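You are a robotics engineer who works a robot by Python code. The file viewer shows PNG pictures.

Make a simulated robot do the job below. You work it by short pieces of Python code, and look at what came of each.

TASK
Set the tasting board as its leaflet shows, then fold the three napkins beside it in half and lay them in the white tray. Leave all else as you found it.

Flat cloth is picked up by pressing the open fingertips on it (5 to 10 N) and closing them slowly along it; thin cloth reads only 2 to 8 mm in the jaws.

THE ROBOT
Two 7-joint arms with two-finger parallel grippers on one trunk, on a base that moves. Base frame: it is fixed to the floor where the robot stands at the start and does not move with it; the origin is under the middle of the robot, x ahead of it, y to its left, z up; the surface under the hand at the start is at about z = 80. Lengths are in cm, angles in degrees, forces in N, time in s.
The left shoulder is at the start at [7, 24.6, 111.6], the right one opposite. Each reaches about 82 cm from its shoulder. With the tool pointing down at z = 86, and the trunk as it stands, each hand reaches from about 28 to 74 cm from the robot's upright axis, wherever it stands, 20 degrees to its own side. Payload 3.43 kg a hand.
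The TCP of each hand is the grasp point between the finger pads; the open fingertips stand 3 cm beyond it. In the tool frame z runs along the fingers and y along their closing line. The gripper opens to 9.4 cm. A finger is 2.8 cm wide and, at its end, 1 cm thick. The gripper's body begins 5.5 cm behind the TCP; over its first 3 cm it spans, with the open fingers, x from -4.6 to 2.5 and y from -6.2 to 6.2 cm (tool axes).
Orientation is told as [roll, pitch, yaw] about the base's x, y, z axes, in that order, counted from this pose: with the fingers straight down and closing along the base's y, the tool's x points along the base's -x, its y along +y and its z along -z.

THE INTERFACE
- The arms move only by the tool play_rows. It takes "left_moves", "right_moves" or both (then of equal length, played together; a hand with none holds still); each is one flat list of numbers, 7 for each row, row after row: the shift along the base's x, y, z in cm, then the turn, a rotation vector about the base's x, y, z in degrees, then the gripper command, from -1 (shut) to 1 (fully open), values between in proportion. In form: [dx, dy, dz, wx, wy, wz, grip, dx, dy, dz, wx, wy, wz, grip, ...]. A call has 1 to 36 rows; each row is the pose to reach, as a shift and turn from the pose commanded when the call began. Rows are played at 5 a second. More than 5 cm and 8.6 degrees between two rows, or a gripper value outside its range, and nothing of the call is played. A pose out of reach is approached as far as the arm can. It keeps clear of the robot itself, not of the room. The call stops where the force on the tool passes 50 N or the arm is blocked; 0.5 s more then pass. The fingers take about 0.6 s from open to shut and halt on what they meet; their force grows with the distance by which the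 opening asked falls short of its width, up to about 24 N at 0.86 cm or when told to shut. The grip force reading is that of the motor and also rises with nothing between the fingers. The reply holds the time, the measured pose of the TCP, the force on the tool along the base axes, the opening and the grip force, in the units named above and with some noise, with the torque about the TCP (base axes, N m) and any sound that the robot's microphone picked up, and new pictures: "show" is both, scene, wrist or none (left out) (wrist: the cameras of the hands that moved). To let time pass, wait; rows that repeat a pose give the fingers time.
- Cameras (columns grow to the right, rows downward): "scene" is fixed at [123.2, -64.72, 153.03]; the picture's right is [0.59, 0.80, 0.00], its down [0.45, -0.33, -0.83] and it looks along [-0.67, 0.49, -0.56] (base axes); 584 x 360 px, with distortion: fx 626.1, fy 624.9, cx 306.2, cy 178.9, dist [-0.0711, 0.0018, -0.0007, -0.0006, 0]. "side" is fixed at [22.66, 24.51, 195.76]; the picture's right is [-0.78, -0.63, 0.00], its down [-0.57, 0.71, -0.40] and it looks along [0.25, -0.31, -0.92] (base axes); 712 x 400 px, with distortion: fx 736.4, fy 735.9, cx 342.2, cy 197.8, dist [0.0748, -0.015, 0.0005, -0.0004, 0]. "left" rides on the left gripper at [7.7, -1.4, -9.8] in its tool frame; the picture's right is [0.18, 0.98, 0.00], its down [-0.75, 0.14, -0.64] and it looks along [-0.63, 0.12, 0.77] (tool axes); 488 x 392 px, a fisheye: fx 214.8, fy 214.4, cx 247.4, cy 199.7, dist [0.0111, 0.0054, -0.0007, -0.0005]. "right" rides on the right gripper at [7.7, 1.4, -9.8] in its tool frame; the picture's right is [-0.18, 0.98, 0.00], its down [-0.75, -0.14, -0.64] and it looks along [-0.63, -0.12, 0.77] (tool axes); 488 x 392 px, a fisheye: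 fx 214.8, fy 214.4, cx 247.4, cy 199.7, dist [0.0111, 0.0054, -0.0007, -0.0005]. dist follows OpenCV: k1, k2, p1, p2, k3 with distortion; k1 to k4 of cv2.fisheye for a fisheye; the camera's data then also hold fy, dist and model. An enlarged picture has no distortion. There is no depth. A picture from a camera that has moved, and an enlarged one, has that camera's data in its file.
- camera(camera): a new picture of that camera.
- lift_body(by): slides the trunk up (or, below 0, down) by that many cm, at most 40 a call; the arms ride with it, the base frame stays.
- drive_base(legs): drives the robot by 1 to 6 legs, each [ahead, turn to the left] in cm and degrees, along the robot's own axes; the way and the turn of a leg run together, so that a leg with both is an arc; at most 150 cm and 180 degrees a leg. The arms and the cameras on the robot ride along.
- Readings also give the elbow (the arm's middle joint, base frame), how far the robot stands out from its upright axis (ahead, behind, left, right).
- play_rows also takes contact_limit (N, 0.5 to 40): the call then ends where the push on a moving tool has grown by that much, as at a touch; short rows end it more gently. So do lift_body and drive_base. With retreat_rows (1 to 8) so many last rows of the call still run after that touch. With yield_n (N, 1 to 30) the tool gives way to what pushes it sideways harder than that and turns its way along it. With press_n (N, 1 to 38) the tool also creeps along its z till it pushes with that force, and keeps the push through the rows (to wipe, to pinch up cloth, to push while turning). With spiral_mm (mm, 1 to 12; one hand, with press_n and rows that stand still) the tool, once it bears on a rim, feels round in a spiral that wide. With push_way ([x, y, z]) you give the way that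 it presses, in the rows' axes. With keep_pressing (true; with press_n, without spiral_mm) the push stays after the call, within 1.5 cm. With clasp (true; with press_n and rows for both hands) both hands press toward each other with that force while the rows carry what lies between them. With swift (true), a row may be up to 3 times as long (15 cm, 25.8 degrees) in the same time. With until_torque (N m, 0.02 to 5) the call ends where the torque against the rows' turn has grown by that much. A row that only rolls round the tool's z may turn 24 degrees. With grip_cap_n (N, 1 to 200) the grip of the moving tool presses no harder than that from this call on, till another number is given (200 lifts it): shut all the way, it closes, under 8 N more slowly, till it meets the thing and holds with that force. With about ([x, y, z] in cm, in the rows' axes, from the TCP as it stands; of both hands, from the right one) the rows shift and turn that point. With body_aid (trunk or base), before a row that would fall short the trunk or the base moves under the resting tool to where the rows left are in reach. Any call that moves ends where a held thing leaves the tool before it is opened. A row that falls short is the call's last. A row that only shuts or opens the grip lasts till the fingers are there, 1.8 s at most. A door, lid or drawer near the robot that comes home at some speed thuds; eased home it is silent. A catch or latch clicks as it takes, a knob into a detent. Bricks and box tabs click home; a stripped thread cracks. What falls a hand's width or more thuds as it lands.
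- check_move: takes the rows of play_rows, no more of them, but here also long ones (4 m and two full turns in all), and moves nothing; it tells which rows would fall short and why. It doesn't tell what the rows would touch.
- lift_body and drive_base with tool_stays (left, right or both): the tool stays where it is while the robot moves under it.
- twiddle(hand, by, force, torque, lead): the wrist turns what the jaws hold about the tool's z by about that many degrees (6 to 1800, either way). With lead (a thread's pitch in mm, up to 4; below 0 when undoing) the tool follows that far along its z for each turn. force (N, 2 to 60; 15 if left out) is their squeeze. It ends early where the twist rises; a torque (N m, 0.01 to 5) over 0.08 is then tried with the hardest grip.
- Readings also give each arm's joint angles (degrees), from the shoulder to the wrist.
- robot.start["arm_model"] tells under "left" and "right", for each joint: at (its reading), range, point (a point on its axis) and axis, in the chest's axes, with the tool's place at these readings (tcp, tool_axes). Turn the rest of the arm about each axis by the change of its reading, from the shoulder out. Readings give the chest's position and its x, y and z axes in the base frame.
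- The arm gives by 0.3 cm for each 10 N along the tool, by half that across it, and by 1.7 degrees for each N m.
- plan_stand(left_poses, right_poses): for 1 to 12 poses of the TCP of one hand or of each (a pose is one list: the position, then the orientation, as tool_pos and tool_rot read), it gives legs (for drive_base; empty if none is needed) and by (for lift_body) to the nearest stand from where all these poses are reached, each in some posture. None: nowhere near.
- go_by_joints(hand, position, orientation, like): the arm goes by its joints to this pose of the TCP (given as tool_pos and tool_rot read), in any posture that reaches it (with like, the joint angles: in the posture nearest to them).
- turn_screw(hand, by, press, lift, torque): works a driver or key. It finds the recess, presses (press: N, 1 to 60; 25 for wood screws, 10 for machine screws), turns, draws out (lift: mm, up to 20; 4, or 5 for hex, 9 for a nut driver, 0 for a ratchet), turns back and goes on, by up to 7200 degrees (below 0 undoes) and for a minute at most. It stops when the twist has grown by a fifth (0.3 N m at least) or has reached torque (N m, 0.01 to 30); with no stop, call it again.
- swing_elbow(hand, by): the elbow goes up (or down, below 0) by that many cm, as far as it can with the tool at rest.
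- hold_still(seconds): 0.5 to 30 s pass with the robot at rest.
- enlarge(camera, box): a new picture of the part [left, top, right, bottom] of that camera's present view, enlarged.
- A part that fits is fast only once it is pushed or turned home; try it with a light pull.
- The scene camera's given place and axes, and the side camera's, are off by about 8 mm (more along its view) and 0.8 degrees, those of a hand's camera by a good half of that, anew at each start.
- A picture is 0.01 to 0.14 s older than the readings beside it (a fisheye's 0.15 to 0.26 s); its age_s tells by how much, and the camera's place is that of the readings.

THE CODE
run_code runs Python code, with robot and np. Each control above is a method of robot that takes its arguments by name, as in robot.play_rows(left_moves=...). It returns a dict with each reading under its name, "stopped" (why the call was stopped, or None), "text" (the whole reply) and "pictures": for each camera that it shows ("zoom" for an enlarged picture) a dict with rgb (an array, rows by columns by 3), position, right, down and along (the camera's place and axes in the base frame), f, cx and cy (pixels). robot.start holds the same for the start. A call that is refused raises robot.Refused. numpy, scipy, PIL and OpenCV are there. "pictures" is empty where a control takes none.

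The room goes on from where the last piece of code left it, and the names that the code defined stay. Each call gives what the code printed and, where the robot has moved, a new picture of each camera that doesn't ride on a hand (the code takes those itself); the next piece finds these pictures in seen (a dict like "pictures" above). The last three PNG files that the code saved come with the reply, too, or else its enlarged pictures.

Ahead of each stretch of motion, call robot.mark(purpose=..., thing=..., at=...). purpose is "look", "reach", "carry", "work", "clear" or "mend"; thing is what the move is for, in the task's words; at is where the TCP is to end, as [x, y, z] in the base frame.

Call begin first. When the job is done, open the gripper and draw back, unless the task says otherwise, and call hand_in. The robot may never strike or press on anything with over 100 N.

Request:
begin()

```text
The code runs in /workdir/runs/start0.
clock: 0.0
left_tool_pos: [41.64, 8.17, 102.41]
left_tool_rot: [0.0, 0.0, 0.1]
left_ft_force: [0.0, 0.0, 0.0]
left_torque: [0.0, 0.0, 0.0]
left_grip_width: 9.4
left_grasp_force: 0.1
left_joint angles: [134.6, 30.9, 60.3, 113.0, 98.1, 88.3, -138.6]
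left_elbow: [26.7, 37.3, 128.9]
right_tool_pos: [39.24, -33.05, 103.25]
right_tool_rot: [0.0, -0.1, 0.0]
right_ft_force: [0.0, 0.0, 0.0]
right_torque: [0.0, 0.0, 0.0]
right_grip_width: 9.4
right_grasp_force: 0.1
right_joint angles: [169.6, -17.8, -23.6, 123.6, 42.7, -65.9, -17.9]
right_elbow: [14.7, -16.9, 138.6]
trunk travel left (down, up): [-69.6, 14.4]
robot x, y, heading: [-0.12, -0.12, 0.2]
stands out: [48.0, 27.0, 45.0, 39.0]
chest position: [0.01, -0.0, 111.62]
chest axes: [[1.0, 0.0, -0.0001], [0.0, 1.0, 0.0], [0.0001, 0.0, 1.0]]
at 0 s; pictures: scene, side
```

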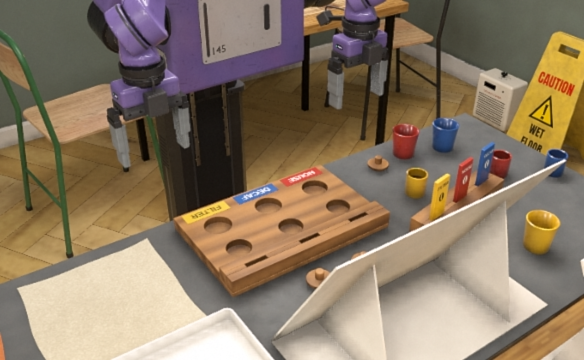

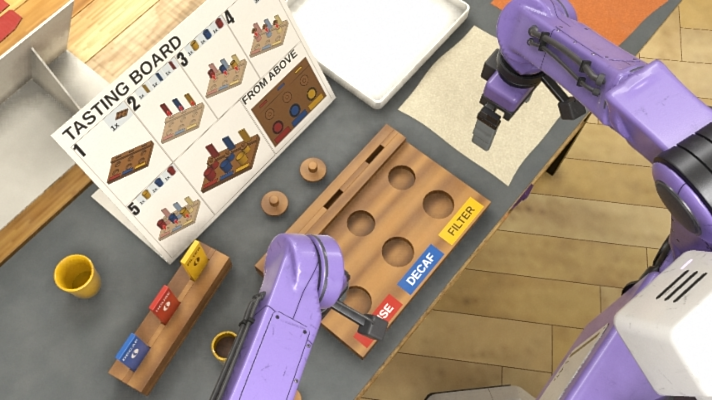

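```python
from PIL import Image
import cv2
def sv(p,name,scale=1):
    im=Image.fromarray(p['rgb'] if isinstance(p,dict) else p)
    if scale!=1: im=im.resize((int(im.width*scale),int(im.height*scale)),Image.LANCZOS)
    im.save(name)
print(robot.start.keys())
r=robot.enlarge(camera='side',box=[40,0,350,270])
print({k:v for k,v in r['pictures']['zoom'].items() if k!='rgb'}, r['pictures']['zoom']['rgb'].shape)
sv(r['pictures']['zoom'],'z1.png')
r=robot.camera(camera='left'); L0=r['pictures']['left']; sv(L0,'l.png',2)
r=robot.camera(camera='right'); R0=r['pictures']['right']; sv(R0,'r.png',2)
```

```text
dict_keys(['stopped', 'text', 'clock', 'left_tool_pos', 'left_tool_rot', 'left_ft_force', 'left_torque', 'left_grip_width', 'left_grasp_force', 'left_joint angles', 'left_elbow', 'right_tool_pos', 'right_tool_rot', 'right_ft_force', 'right_torque', 'right_grip_width', 'right_grasp_force', 'right_joint angles', 'right_elbow', 'trunk travel left (down, up)', 'robot x, y, heading', 'stands out', 'chest position', 'chest axes', 'pictures', 'arm_model'])
{'position': array([ 22.66,  24.51, 195.76]), 'right': array([-0.7804, -0.6253,  0.    ]), 'down': array([-0.5727,  0.7147, -0.4016]), 'along': array([ 0.2511, -0.3134, -0.9158]), 'f': 1088.0, 'cx': 542.7, 'cy': 291.0, 'age_s': 0.113} (398, 712, 3)
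at 0 s; pictures: z1.png, l.png, r.png
```

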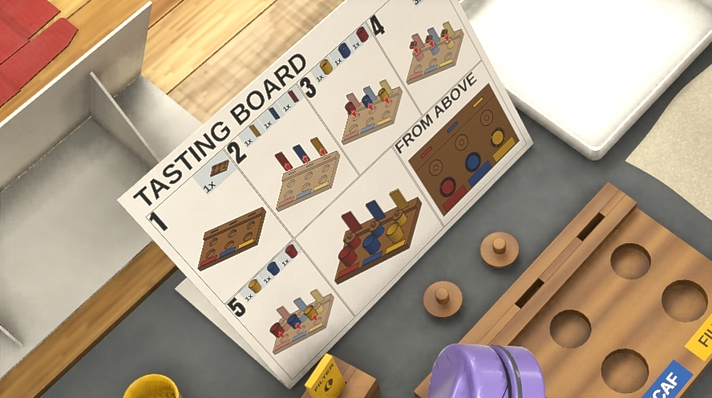

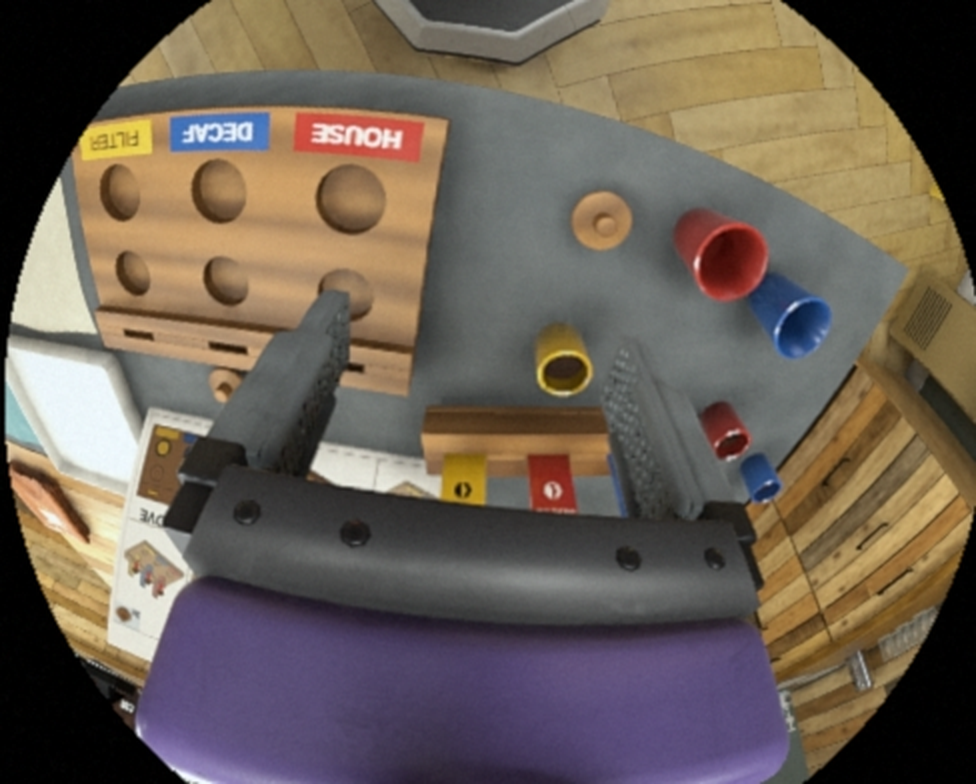

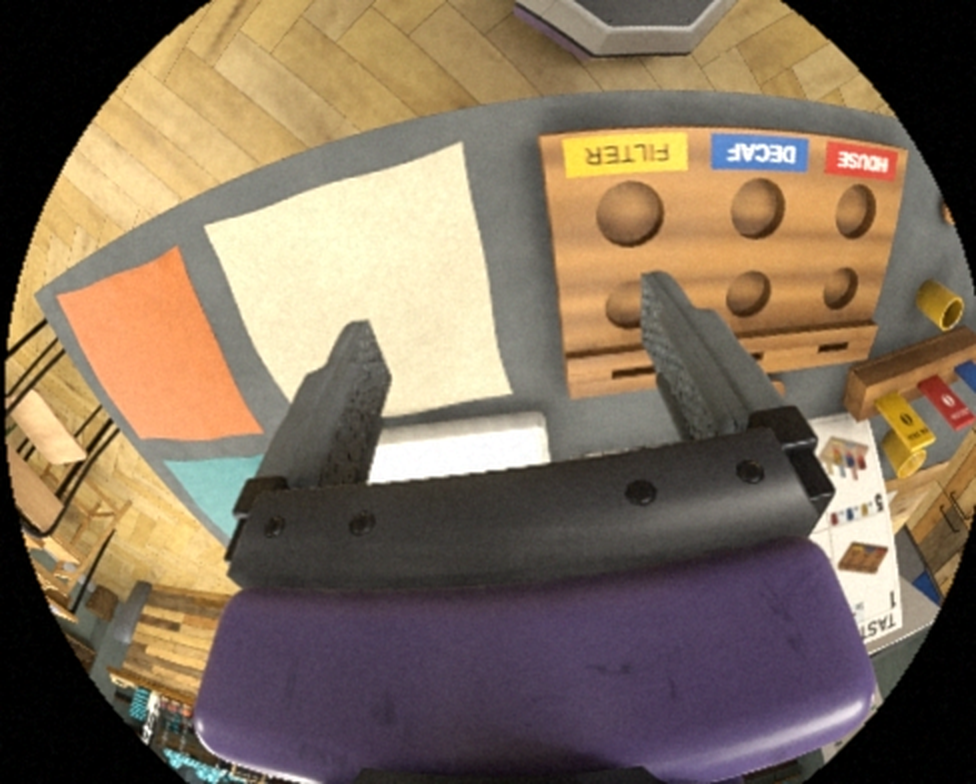

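```python
def zoom(cam,box,name=None,scale=1):
    r=robot.enlarge(camera=cam,box=box)
    p=r['pictures']['zoom']
    if name: sv(p,name,scale)
    return p
zoom('side',[100,65,220,165],'z1.png',1.6)
zoom('side',[170,0,310,110],'z2.png',1.6)
zoom('side',[130,145,265,250],'z3.png',1.6)
```

```text
at 0 s; pictures: z1.png, z2.png, z3.png
```

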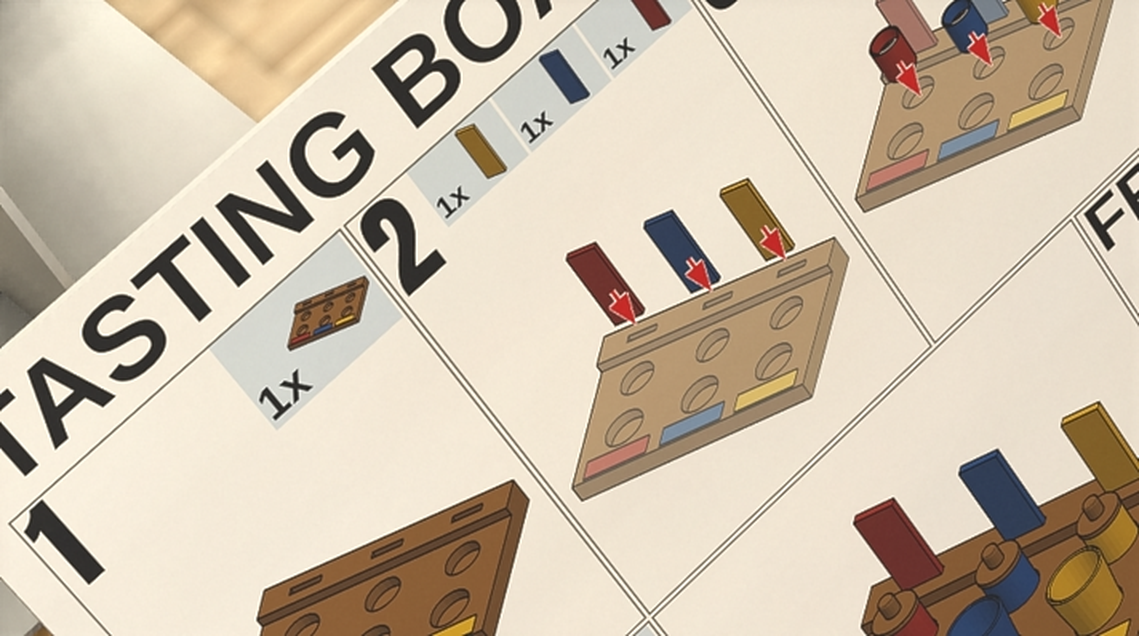

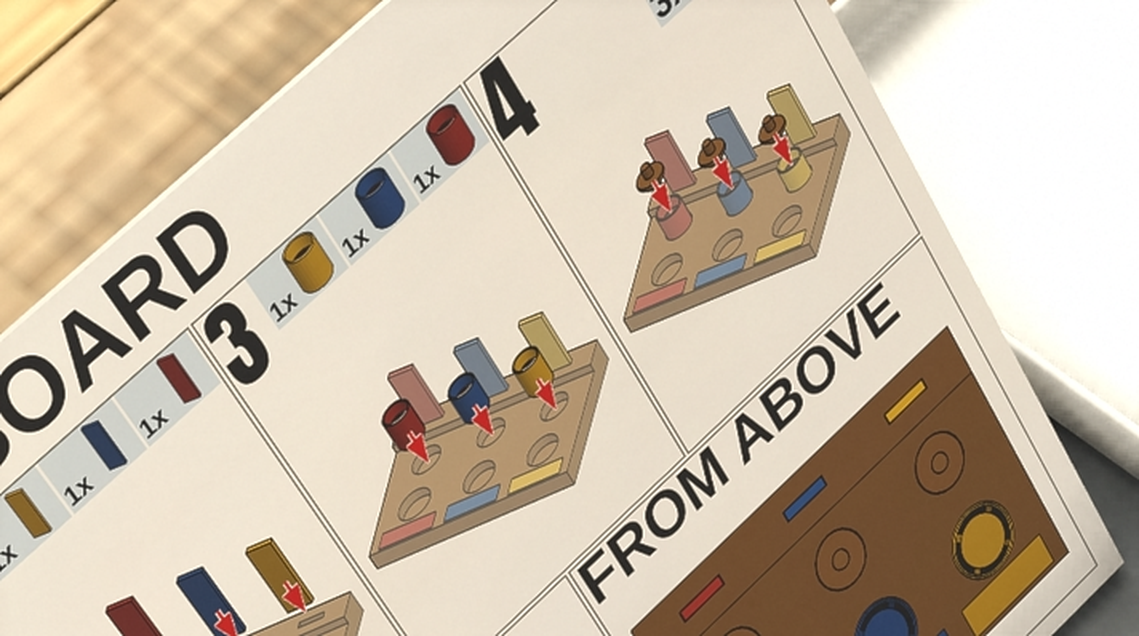

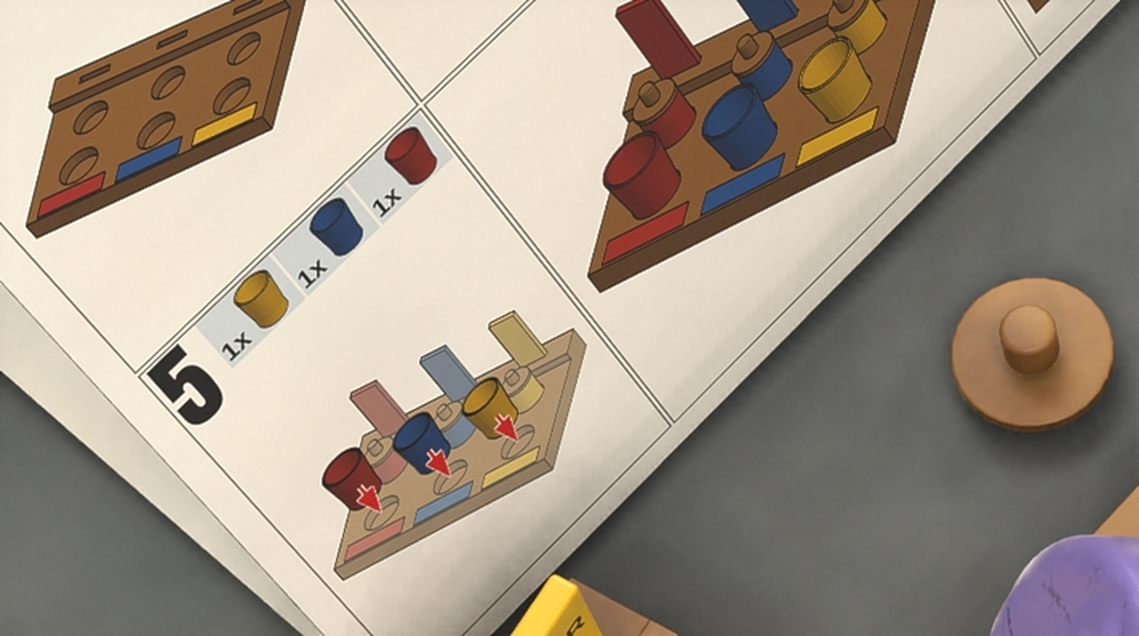

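```python
Z={}
Z['s_cards']=zoom('scene',[390,110,584,265],'z1.png',1.8)
Z['t_cards']=zoom('side',[40,230,300,400],'z2.png',1.6)
Z['t_final']=zoom('side',[190,50,340,200],'z3.png',1.6)
```

```text
at 0 s; pictures: z1.png, z2.png, z3.png
```

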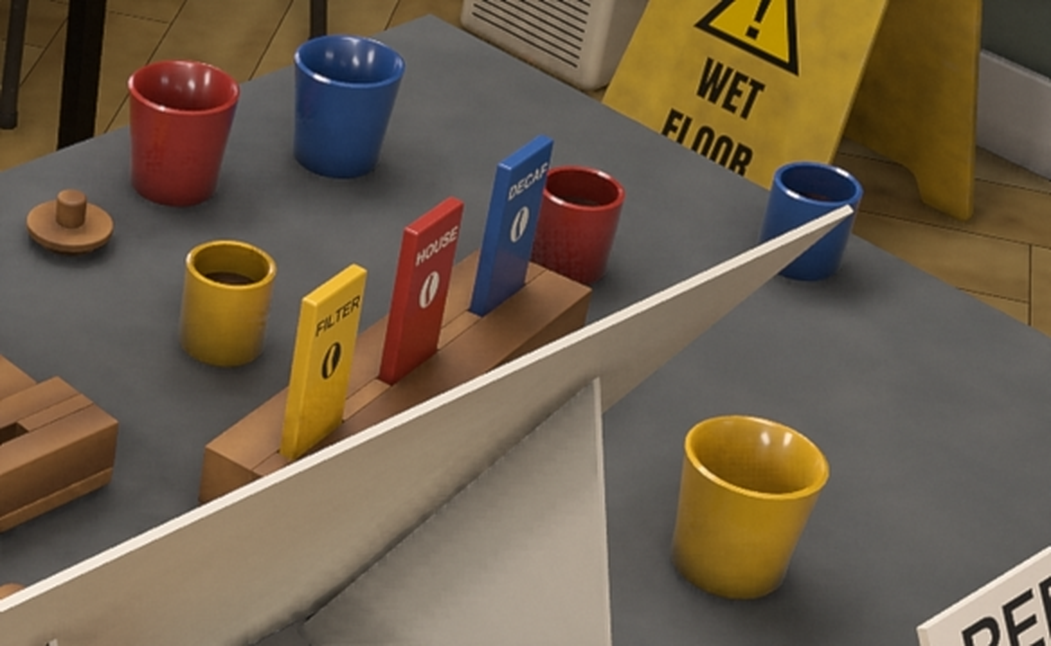

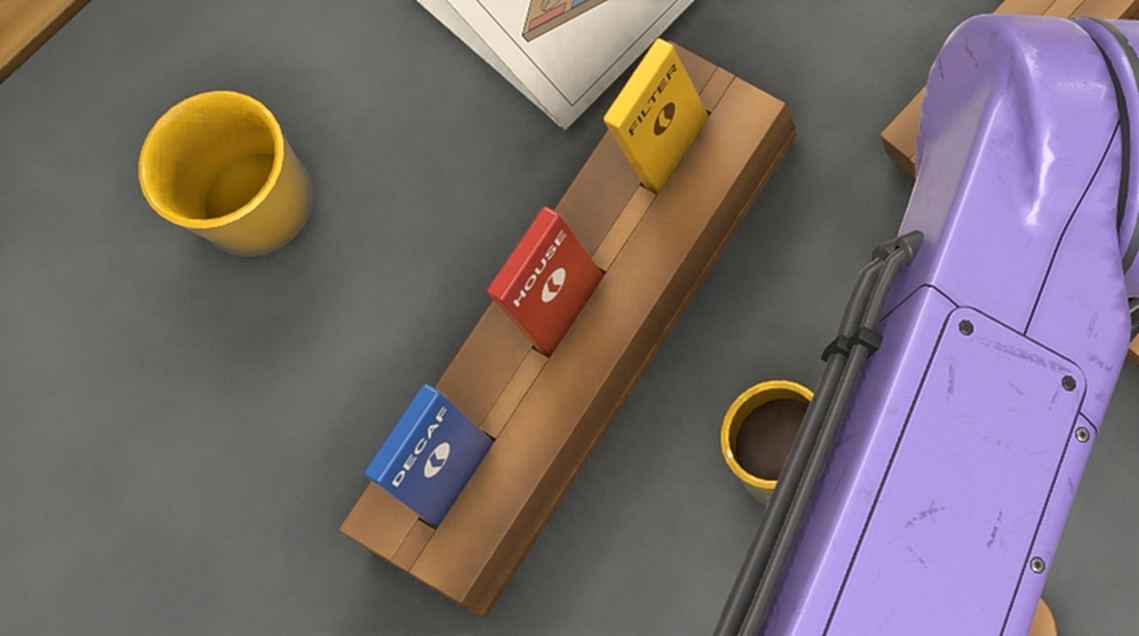

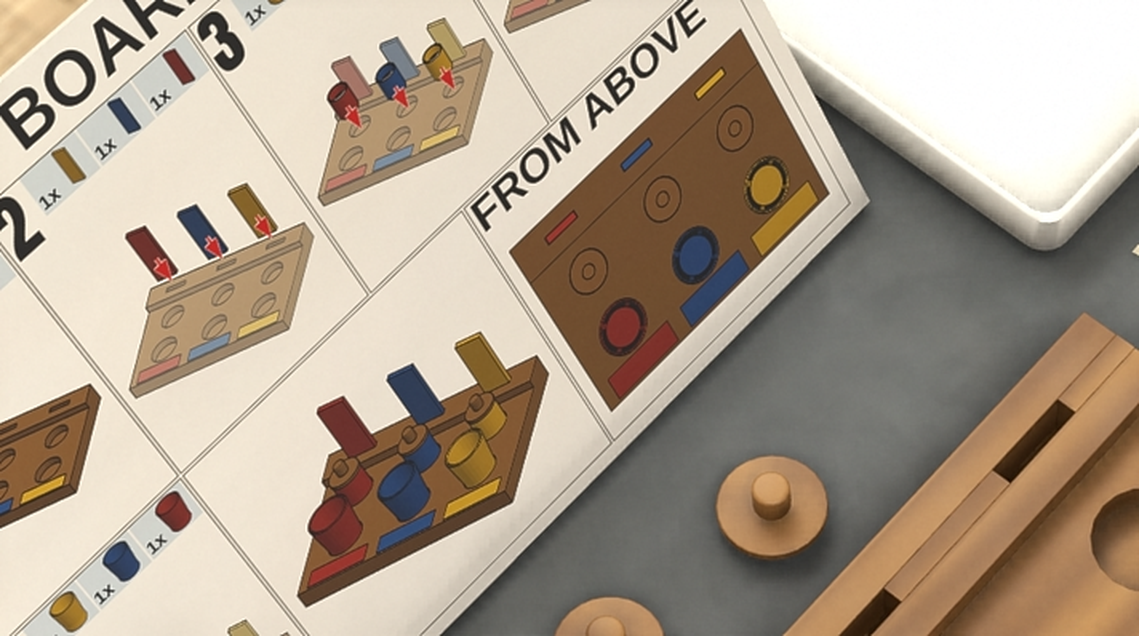

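```python
S0=robot.start['pictures']
for k,v in S0.items(): print(k,{a:b for a,b in v.items() if a!='rgb'})
print({a:b for a,b in L0.items() if a!='rgb'})
print({a:b for a,b in R0.items() if a!='rgb'})
print(robot.start['arm_model'])
Z['s_board']=zoom('scene',[165,155,400,300],'z1.png',2)
Z['t_board']=zoom('side',[300,115,520,290],'z2.png',2)
Z['t_board2']=zoom('side',[230,215,450,375],'z3.png',2)
```

```text
scene {'position': array([123.2 , -64.72, 153.03]), 'right': array([0.595 , 0.8037, 0.    ]), 'down': array([ 0.4485, -0.332 , -0.8298]), 'along': array([-0.667 ,  0.4938, -0.558 ]), 'f': 626.1, 'cx': 306.2, 'cy': 178.9, 'fy': 624.9, 'dist': array([-0.0711,  0.0018, -0.0007, -0.0006,  0.    ]), 'model': 'radial', 'age_s': 0.056}
right {'position': array([ 31.54, -31.64, 113.03]), 'right': array([ 1.848e-01,  9.827e-01, -5.000e-04]), 'down': array([ 0.7535, -0.1414,  0.6421]), 'along': array([ 0.631 , -0.1191, -0.7666]), 'f': 214.8, 'cx': 247.4, 'cy': 199.7, 'fy': 214.4, 'dist': array([ 0.0111,  0.0054, -0.0007, -0.0005]), 'model': 'fisheye', 'age_s': 0.223}
left {'position': array([ 33.96,   6.67, 112.15]), 'right': array([-1.852e-01,  9.827e-01, -1.000e-04]), 'down': array([0.7538, 0.1422, 0.6416]), 'along': array([ 0.6305,  0.1187, -0.7671]), 'f': 214.8, 'cx': 247.4, 'cy': 199.7, 'fy': 214.4, 'dist': array([ 0.0111,  0.0054, -0.0007, -0.0005]), 'model': 'fisheye', 'age_s': 0.183}
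side {'position': array([ 22.66,  24.51, 195.76]), 'right': array([-0.7804, -0.6253,  0.    ]), 'down': array([-0.5727,  0.7147, -0.4016]), 'along': array([ 0.2511, -0.3134, -0.9158]), 'f': 736.4, 'cx': 342.2, 'cy': 197.8, 'fy': 735.9, 'dist': array([ 0.0748, -0.015 ,  0.0005, -0.0004,  0.    ]), 'model': 'radial', 'age_s': 0.113}
{'position': array([ 33.96,   6.67, 112.15]), 'right': array([-1.852e-01,  9.827e-01, -1.000e-04]), 'down': array([0.7538, 0.1422, 0.6416]), 'along': array([ 0.6305,  0.1187, -0.7671]), 'f': 214.8, 'cx': 247.4, 'cy': 199.7, 'fy': 214.4, 'dist': array([ 0.0111,  0.0054, -0.0007, -0.0005]), 'model': 'fisheye', 'age_s': 0.183}
{'position': array([ 31.54, -31.64, 113.03]), 'right': array([ 1.848e-01,  9.827e-01, -5.000e-04]), 'down': array([ 0.7535, -0.1414,  0.6421]), 'along': array([ 0.631 , -0.1191, -0.7666]), 'f': 214.8, 'cx': 247.4, 'cy': 199.7, 'fy': 214.4, 'dist': array([ 0.0111,  0.0054, -0.0007, -0.0005]), 'model': 'fisheye', 'age_s': 0.223}
{'left': {'at': [134.56, 30.92, 60.28, 113.03, 98.09, 88.27, -138.59], 'range': [[-66.0, 170.0], [-23.0, 147.0], [-147.0, 147.0], [2.0, 144.0], [-164.0, 164.0], [-164.0, 164.0], [-172.0, 172.0]], 'point': [[6.99, 17.71, 0.01], [6.99, 24.63, 0.01], [12.3, 29.09, 5.24], [26.66, 37.3, 17.32], [33.1, 28.34, 16.0], [41.6, 8.18, 9.8], [41.6, 8.18, 4.3]], 'axis': [[0.0, -1.0, 0.0], [-0.7017, 0.0, 0.7125], [-0.6112, -0.5138, -0.602], [0.4279, 0.4253, -0.7975], [-0.3737, 0.8867, 0.2724], [0.5708, 0.6509, 0.5005], [-0.0008, 0.0002, 1.0]], 'slides': [False, False, False, False, False, False, False], 'tcp': [41.61, 8.18, -9.2], 'tool_axes': [[-1.0, -0.0024, -0.0008], [-0.0024, 1.0, -0.0002], [0.0008, -0.0002, -1.0]]}, 'right': {'at': [169.6, -17.83, -23.59, 123.6, 42.73, -65.88, -17.92], 'range': [[-66.0, 170.0],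 [-23.0, 147.0], [-147.0, 147.0], [2.0, 144.0], [-164.0, 164.0], [-164.0, 164.0], [-172.0, 172.0]], 'point': [[6.99, -17.71, 0.01], [6.99, -24.63, 0.01], [8.48, -21.97, 8.14], [14.7, -16.89, 26.99], [23.86, -21.97, 23.28], [39.19, -33.04, 10.65], [39.2, -33.04, 5.15]], 'axis': [[0.0, -1.0, 0.0], [0.9836, 0.0, -0.1804], [0.1718, 0.3062, 0.9364], [0.3429, 0.8724, -0.3482], [0.6742, -0.4867, -0.5555], [-0.2653, -0.8244, -0.5001], [0.0012, -0.0005, -1.0]], 'slides': [False, False, False, False, False, False, False], 'tcp': [39.21, -33.05, -8.35], 'tool_axes': [[-1.0, -0.0007, -0.0012], [-0.0007, 1.0, -0.0005], [0.0012, -0.0005, -1.0]]}}
at 0 s; pictures: z1.png, z2.png, z3.png
```

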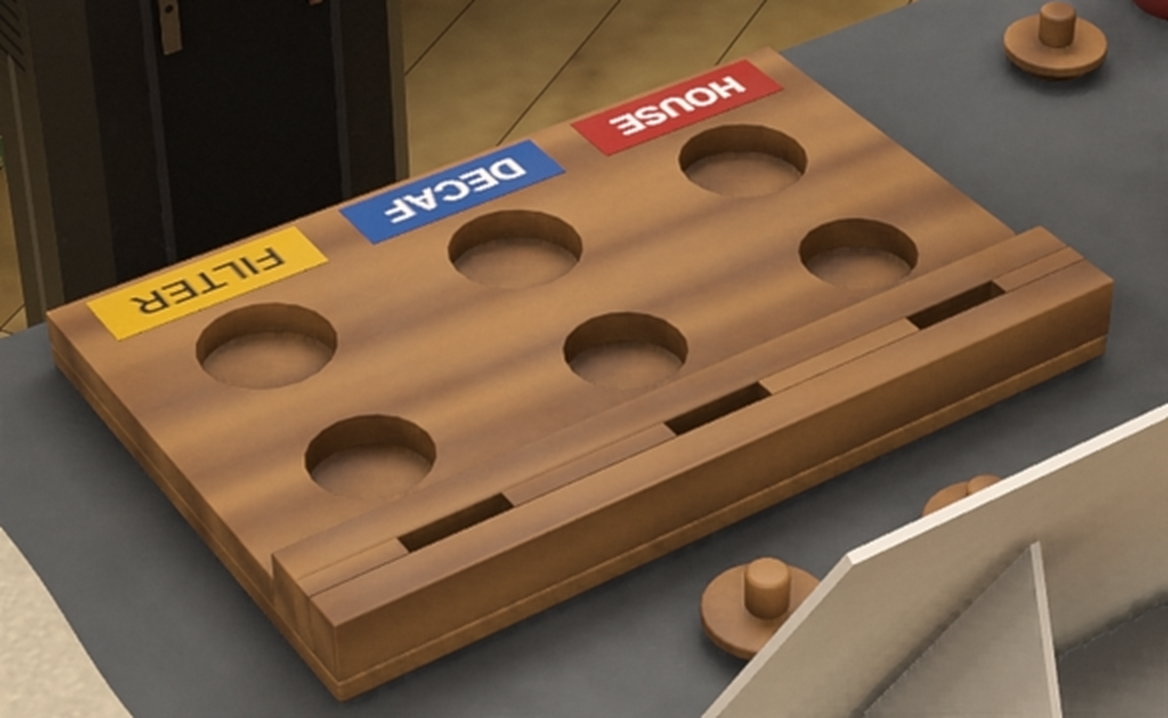

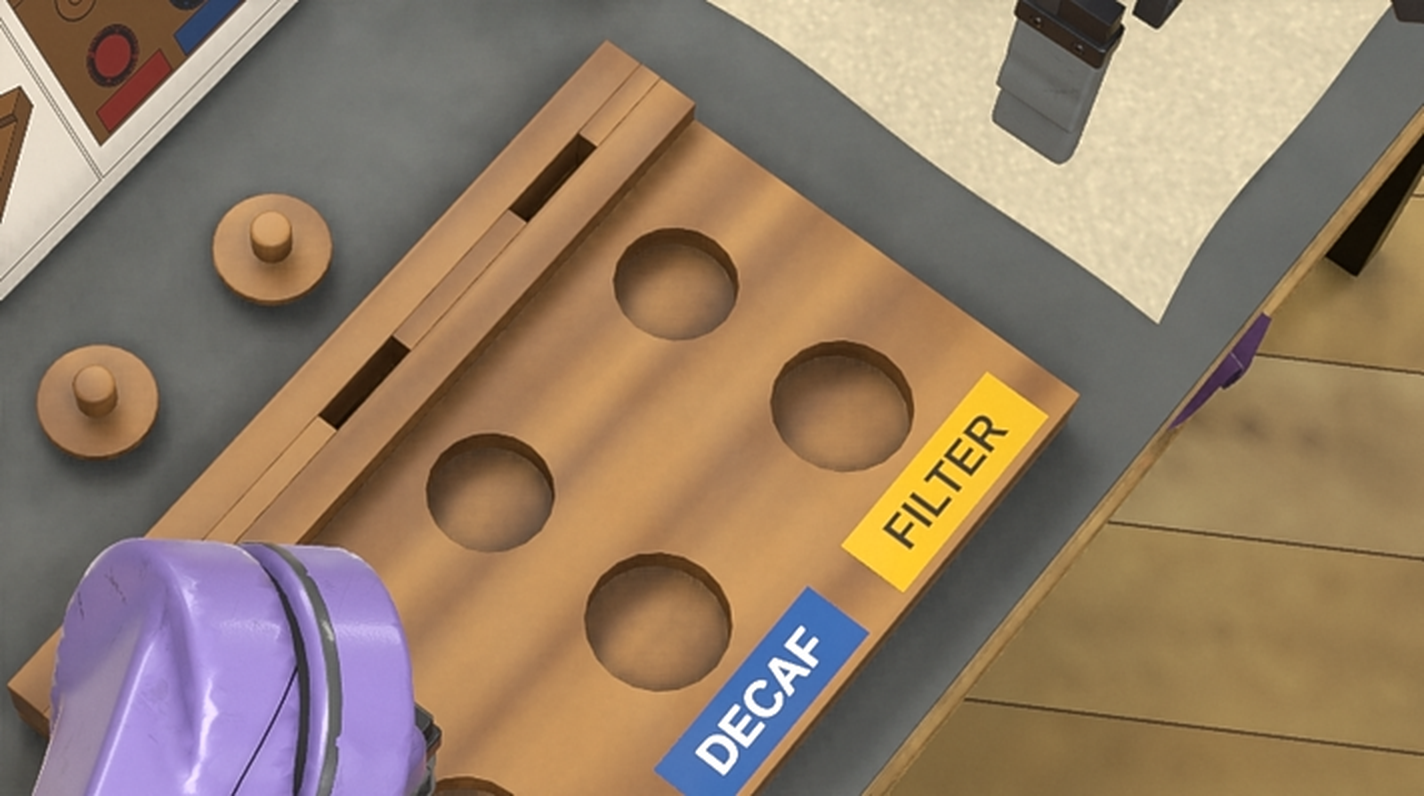

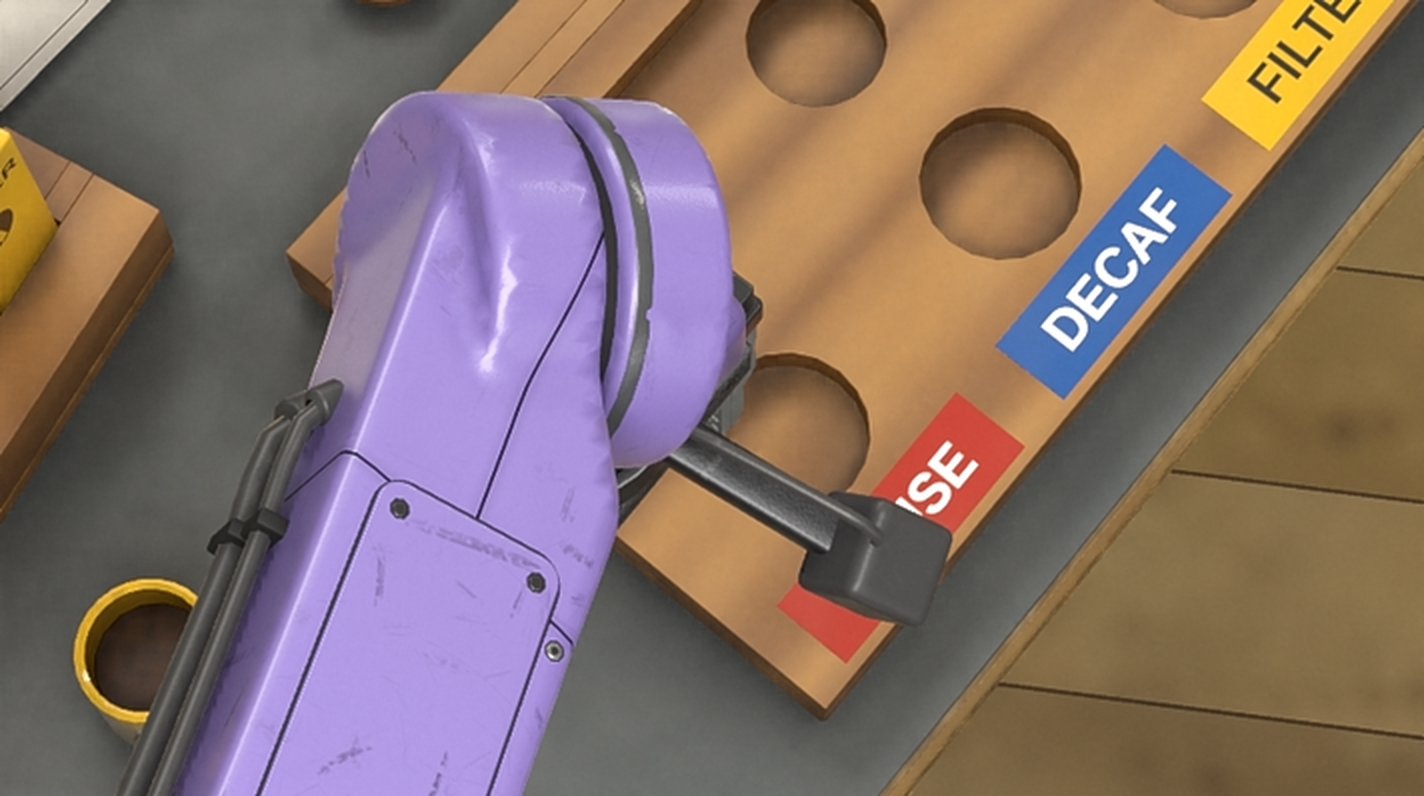

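```python
import time
Z['l_board']=zoom('left',[35,40,235,210],'z1.png',2.4)
Z['r_board']=zoom('right',[260,50,460,210],'z2.png',2.4)
Z['l_cups']=zoom('left',[200,80,430,265],'z3.png',2.4)
for k in ['l_board','r_board','l_cups']: print({a:b for a,b in Z[k].items() if a!='rgb'},Z[k]['rgb'].shape)
```

```text
{'position': array([ 33.96,   6.67, 112.15]), 'right': array([-1.852e-01,  9.827e-01, -1.000e-04]), 'down': array([0.7538, 0.1422, 0.6416]), 'along': array([ 0.6305,  0.1187, -0.7671]), 'f': 220.2, 'cx': 472.1, 'cy': 472.1, 'age_s': 0.183} (488, 488, 3)
{'position': array([ 31.54, -31.64, 113.03]), 'right': array([ 1.848e-01,  9.827e-01, -5.000e-04]), 'down': array([ 0.7535, -0.1414,  0.6421]), 'along': array([ 0.631 , -0.1191, -0.7666]), 'f': 220.1, 'cx': 15.7, 'cy': 472.0, 'age_s': 0.223} (488, 488, 3)
{'position': array([ 33.96,   6.67, 112.15]), 'right': array([-1.852e-01,  9.827e-01, -1.000e-04]), 'down': array([0.7538, 0.1422, 0.6416]), 'along': array([ 0.6305,  0.1187, -0.7671]), 'f': 313.4, 'cx': 78.3, 'cy': 312.7, 'age_s': 0.183} (488, 488, 3)
at 0 s; pictures: z1.png, z2.png, z3.png
```

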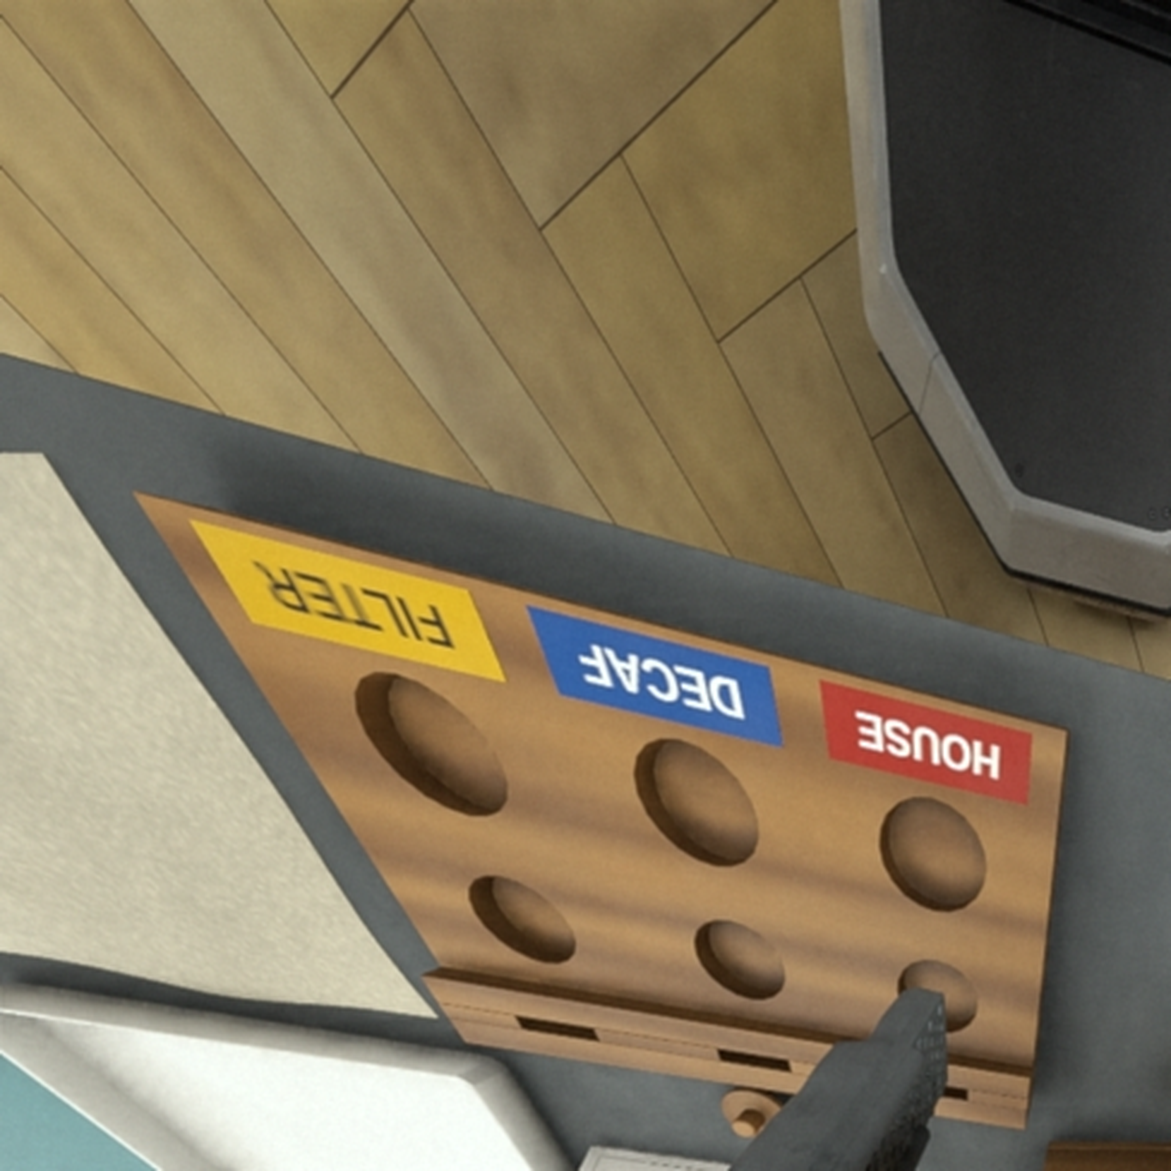

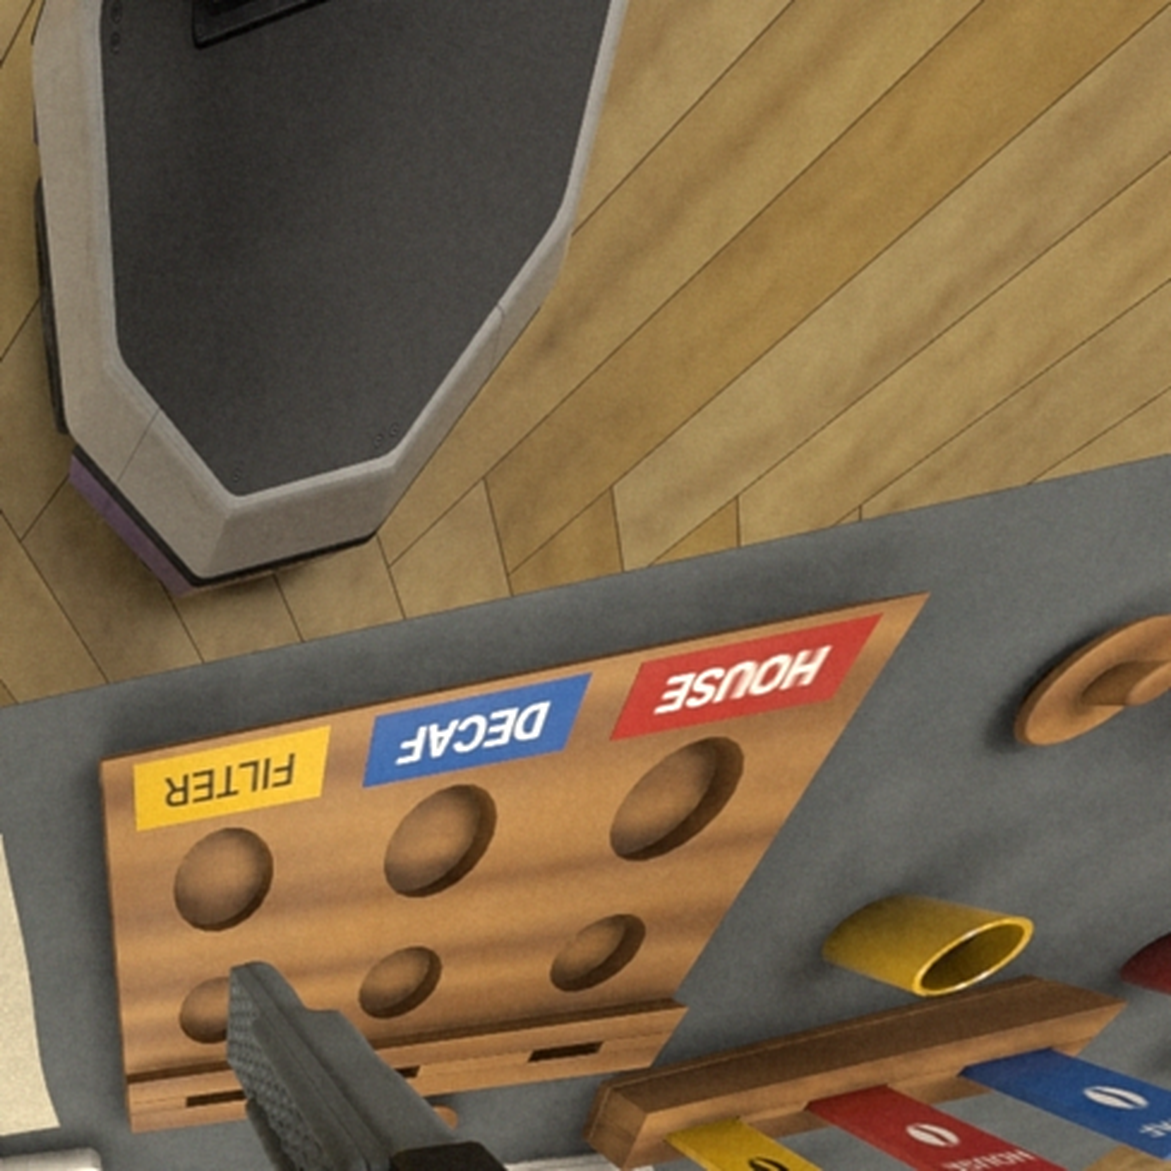

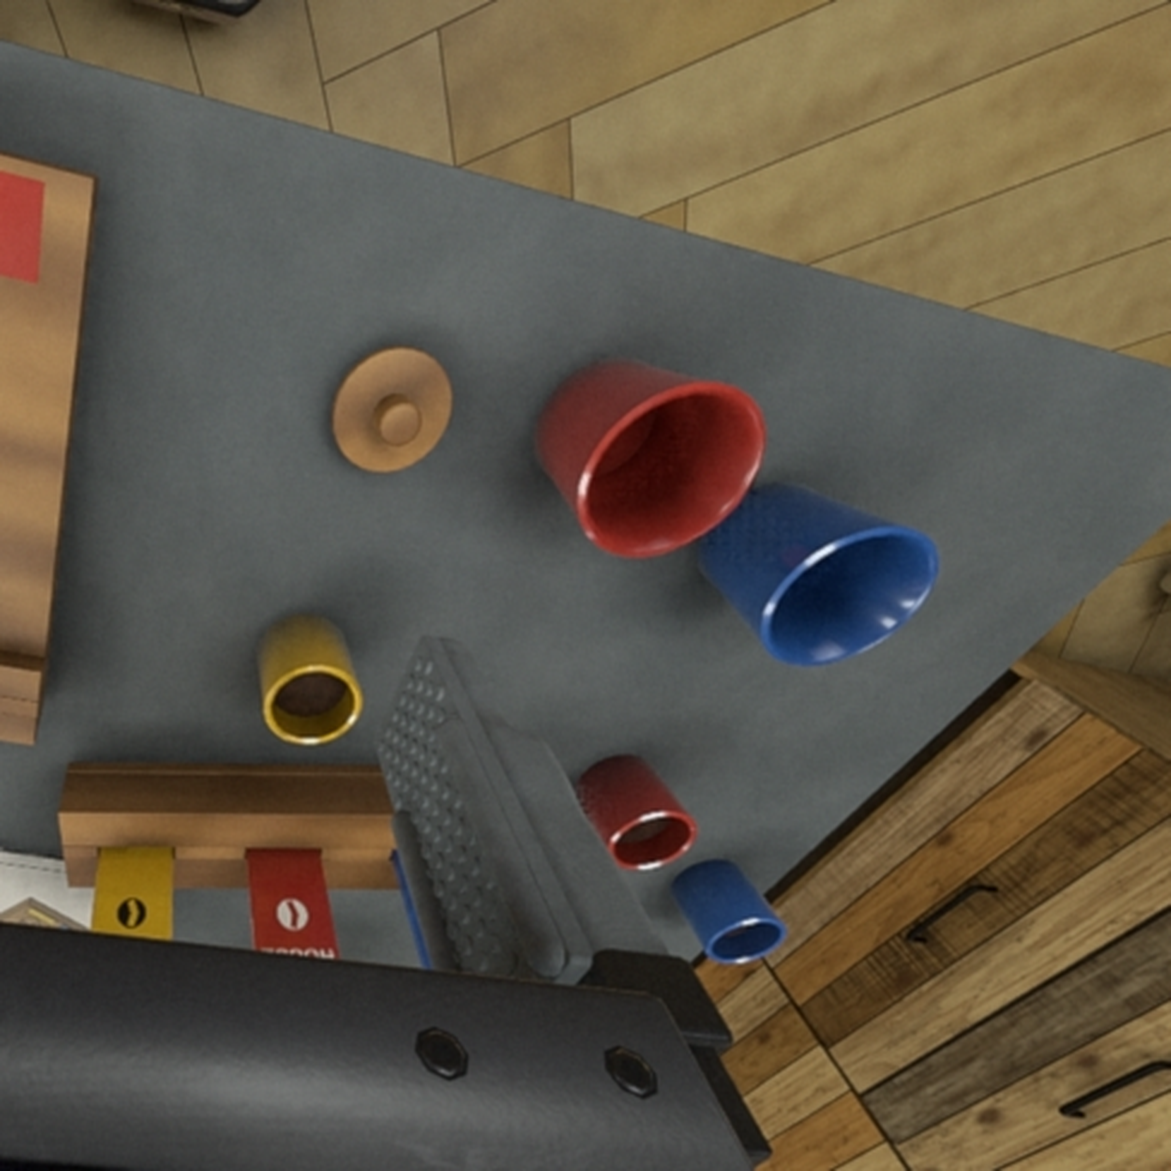

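```python
from scipy.spatial.transform import Rotation as Rot
from scipy.optimize import least_squares
CAM={}  # picture key -> camera name
for k in Z: CAM[k]={'s':'scene','t':'side','l':'left','r':'right'}[k[0]]
CORR={c:np.zeros(6) for c in ['scene','side','left','right']}
def pose(k,corr=None):
    p=Z[k]; c=(corr or CORR)[CAM[k]]
    R=np.array([p['right'],p['down'],p['along']]).T
    u,_,vt=np.linalg.svd(R); R=u@vt
    return np.array(p['position'])+R@c[:3], R@Rot.from_rotvec(np.radians(c[3:])).as_matrix()
def proj(k,X,corr=None):
    p=Z[k]; t,R=pose(k,corr); X=np.atleast_2d(X); q=(X-t)@R
    if 'dist' not in p:
        return np.c_[p['f']*q[:,0]/q[:,2]+p['cx'],p['f']*q[:,1]/q[:,2]+p['cy']]
    d=p['dist']
    if p['model']=='fisheye':
        r=np.hypot(q[:,0],q[:,1]); th=np.arctan2(r,q[:,2]); td=th*(1+d[0]*th**2+d[1]*th**4+d[2]*th**6+d[3]*th**8)
        s=td/np.maximum(r,1e-9); x=q[:,0]*s; y=q[:,1]*s
    else:
        a=q[:,0]/q[:,2]; b=q[:,1]/q[:,2]; r2=a*a+b*b; m=1+d[0]*r2+d[1]*r2**2+d[4]*r2**3
        x=a*m+2*d[2]*a*b+d[3]*(r2+2*a*a); y=b*m+d[2]*(r2+2*b*b)+2*d[3]*a*b
    return np.c_[p['f']*x+p['cx'],p['fy']*y+p['cy']]
def ray(k,uv,corr=None):
    p=Z[k]; t,R=pose(k,corr); uv=np.atleast_2d(np.array(uv,float))
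    if 'dist' not in p:
        q=np.c_[(uv[:,0]-p['cx'])/p['f'],(uv[:,1]-p['cy'])/p['f'],np.ones(len(uv))]
    elif p['model']=='fisheye':
        d=p['dist']; x=(uv[:,0]-p['cx'])/p['f']; y=(uv[:,1]-p['cy'])/p['fy']; td=np.hypot(x,y); th=td.copy()
        for _ in range(20): th=td/(1+d[0]*th**2+d[1]*th**4+d[2]*th**6+d[3]*th**8)
        s=np.sin(th)/np.maximum(td,1e-9); q=np.c_[x*s,y*s,np.cos(th)]
    else:
        K=np.array([[p['f'],0,p['cx']],[0,p['fy'],p['cy']],[0,0,1]])
        n=cv2.undistortPoints(uv[:,None,:],K,np.array(p['dist']))[:,0]; q=np.c_[n,np.ones(len(n))]
    q=q/np.linalg.norm(q,axis=1)[:,None]
    return t,q@R.T
def px(uv,s): return (np.array(uv,float)+0.5)/s-0.5
def onz(k,uv,z,s=1):
    t,d=ray(k,px(uv,s)); X=t+d*((z-t[2])/d[:,2])[:,None]
    return X[0] if np.ndim(uv)==1 else X
def tri(lst,corr=None):
    A=np.zeros((3,3)); b=np.zeros(3)
    for k,uv in lst:
        t,d=ray(k,uv,corr); d=d[0]; M=np.eye(3)-np.outer(d,d); A+=M; b+=M@t
    return np.linalg.solve(A,b)
OBS=[]
def add(k,s,**pts):
    for n,uv in pts.items(): OBS.append((k,n,px(uv,s)))
add('s_board',2,Ynr=(87,302),Yfr=(119,339),Ynl=(297,227),Yfl=(328,261),Bnr=(339,209),Bfr=(373,244),Bnl=(531,139),Bfl=(566,172),Rnr=(571,124),Rfr=(607,156),Rnl=(746,59),Rfl=(783,90),
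    bnr=(46,311),bnl=(768,46),gnr=(272,553),gfr=(335,627),gfl=(1113,281),gnl=(1040,226),
    sYnr=(397,538),sYfr=(409,552),sYnl=(502,492),sYfl=(514,505),sBnr=(665,423),sBfr=(677,436),sBnl=(759,381),sBfl=(771,394),sRnr=(907,318),sRfr=(920,330),sRnl=(993,281),sRfl=(1005,292))
add('t_board',2,Ynr=(1048,415),Yfr=(987,372),Ynl=(902,592),Yfl=(841,546),Bnr=(869,633),Bfr=(808,586),Bfl=(654,771),bnr=(1079,395),gfr=(607,40),gnr=(695,104),gfl=(8,686),
    sYfr=(580,134),sYnr=(597,147),sYfl=(510,210),sYnl=(527,223),sBfr=(393,336),sBnr=(411,349),sBfl=(318,416),sBnl=(336,430))
add('t_board2',2,Bnr=(1231,193),Bfr=(1165,144),Bfl=(996,347),Bnl=(1062,400),Rfr=(957,393),Rnr=(1024,444),Rfl=(778,605),Rnl=(846,662),bnl=(826,709),gfl=(287,252))
add('l_board',2.4,Ynr=(189,519),Yfr=(252,622),Ynl=(468,589),Yfl=(505,682),Bnr=(526,605),Bfr=(560,695),Bnl=(768,666),Bfl=(782,746),Rnr=(820,680),Rfr=(829,757),Rnl=(1032,733),Rfl=(1027,804),
    bnr=(134,491),bnl=(1066,730),gnr=(422,975),gfr=(466,1042),gfl=(1026,1128),gnl=(1031,1077),sYnr=(515,1016),sYfr=(523,1030),sYnl=(593,1028),sYfl=(601,1041),sBnr=(717,1049),sBfr=(722,1061),sBnl=(788,1060),sBfl=(792,1072))
add('r_board',2.4,Ynr=(134,767),Yfr=(137,831),Ynl=(329,726),Yfl=(321,796),Bnr=(376,716),Bfr=(363,787),Bnl=(591,673),Bfl=(563,750),Rnr=(642,662),Rfr=(610,741),Rnl=(882,614),Rfl=(832,699),
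    bnr=(101,761),bnl=(930,593),gnr=(127,1083),gfr=(131,1131),gnl=(687,1009),gfl=(652,1067),sRnr=(535,1050),sRfr=(527,1063),sRnl=(603,1041),sRfl=(596,1054))
# cards and rack
add('s_cards',1.8,cY1=(303,296),cY2=(356,263),cY3=(367,269),cY4=(314,303),cR1=(404,227),cR2=(453,197),cR3=(463,202),cR4=(415,233),cB1=(498,163),cB2=(543,135),cB3=(553,140),cB4=(508,168))
add('t_cards',1.6,cY1=(673,44),cY2=(618,126),cY3=(605,119),cY4=(659,38),cR1=(557,212),cR2=(500,301),cR3=(487,292),cR4=(544,206),cB1=(437,390),cB2=(378,481),cB3=(364,473),cB4=(424,383))
EXTRA=[]
def ba(verbose=True):
    global PTS
    names=sorted({n for _,n,_ in OBS if len({k for k,m,_ in OBS if m==n})>=2})
    ix={n:i for i,n in enumerate(names)}
    X0=np.array([tri([(k,uv) for k,m,uv in OBS if m==n]) for n in names])
    cams=list(CORR); keys=sorted({k for k,_,_ in OBS})
    G={k:([ix[n] for kk,n,_ in OBS if kk==k and n in ix],np.array([uv for kk,n,uv in OBS if kk==k and n in ix])) for k in keys}
    G={k:v for k,v in G.items() if len(v[0])}
    lev=[[n for n in names if n[0] in 'YBR' or n in('bnr','bnl')],[n for n in names if n[0] in 'sg']]
    def f(x,parts=False):
        corr={c:x[6*i:6*i+6] for i,c in enumerate(cams)}; X=x[24:].reshape(-1,3); r=[]; d={}
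        for k,(i,uv) in G.items():
            e=(proj(k,X[i],corr)-uv); d[k]=e; r.append(e.ravel()/SIG.get(k,0.6))
        for c in cams:
            s=np.array([.5,.5,.8,.5,.5,.5]) if c in('scene','side') else np.array([.27,.27,.3,.28,.28,.28])
            r.append(corr[c]/s)
        for g in lev:
            z=X[[ix[n] for n in g],2]; r.append((z-z.mean())/0.03)
        for e in EXTRA: r.append(np.atleast_1d(e(corr,{n:X[ix[n]] for n in names})))
        return d if parts else np.concatenate(r)
    s=least_squares(f,np.r_[np.concatenate([CORR[c] for c in cams]),X0.ravel()],loss='soft_l1',f_scale=2)
    for i,c in enumerate(cams): CORR[c]=s.x[6*i:6*i+6]
    PTS={n:s.x[24:].reshape(-1,3)[i] for n,i in ix.items()}
    if verbose:
        for c in cams: print(c,CORR[c].round(2))
        for k,e in f(s.x,True).items(): print(k,np.sqrt((e**2).mean()).round(2),np.abs(e).max().round(2))
    return s
SIG={}
s=ba()
np.set_printoptions(precision=2,suppress=True)
for n,X in PTS.items(): print(n,X)
```

```text
scene [ 0.14 -0.2  -0.22  0.25  0.08 -0.83]
side [-0.15 -0.02  0.94  0.33 -0.1  -0.01]
left [ 0.18 -0.31 -0.02  0.11 -0.12  0.13]
right [-0.13  0.31 -0.02  0.09 -0.18  0.02]
l_board 0.31 0.77
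r_board 0.4 1.15
s_board 0.28 1.0
s_cards 0.46 1.0
t_board 0.19 0.51
t_board2 0.38 0.9
t_cards 0.32 0.71
Bfl [38.28 -8.26 82.8 ]
Bfr [ 38.12 -17.14  82.81]
Bnl [35.59 -8.18 82.81]
Bnr [ 35.4  -17.08  82.83]
Rfl [38.52  2.57 82.82]
Rfr [38.33 -6.28 82.81]
Rnl [35.8   2.64 82.82]
Rnr [35.64 -6.23 82.82]
Yfl [ 38.09 -19.14  82.82]
Yfr [ 37.91 -28.01  82.83]
Ynl [ 35.36 -19.06  82.81]
Ynr [ 35.18 -27.96  82.83]
bnl [35.43  4.11 82.79]
bnr [ 34.75 -29.39  82.79]
cB1 [61.12 23.18 92.7 ]
cB2 [60.47 26.98 92.6 ]
cB3 [61.07 27.08 92.59]
cB4 [61.68 23.28 92.67]
cR1 [62.46 15.39 92.71]
cR2 [61.78 19.28 92.55]
cR3 [62.38 19.33 92.58]
cR4 [63.03 15.52 92.65]
cY1 [63.74  7.61 92.72]
cY2 [63.13 11.44 92.63]
cY3 [63.72 11.53 92.6 ]
cY4 [64.35  7.73 92.64]
gfl [57.54  3.69 83.94]
gfr [ 56.91 -29.87  83.92]
gnl [53.32  3.74 83.94]
gnr [ 52.63 -29.75  83.92]
sBfl [ 55.57 -11.    83.94]
sBfr [ 55.49 -15.13  83.93]
sBnl [ 54.72 -10.95  83.95]
sBnr [ 54.65 -15.11  83.94]
sRfl [55.78 -0.17 83.95]
sRfr [55.72 -4.25 83.94]
sRnl [54.96 -0.08 83.93]
sRnr [54.83 -4.13 83.93]
sYfl [ 55.3  -21.84  83.94]
sYfr [ 55.25 -26.01  83.94]
sYnl [ 54.48 -21.83  83.95]
sYnr [ 54.41 -25.98  83.94]
at 0 s; pictures: none, as the robot has not moved
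```

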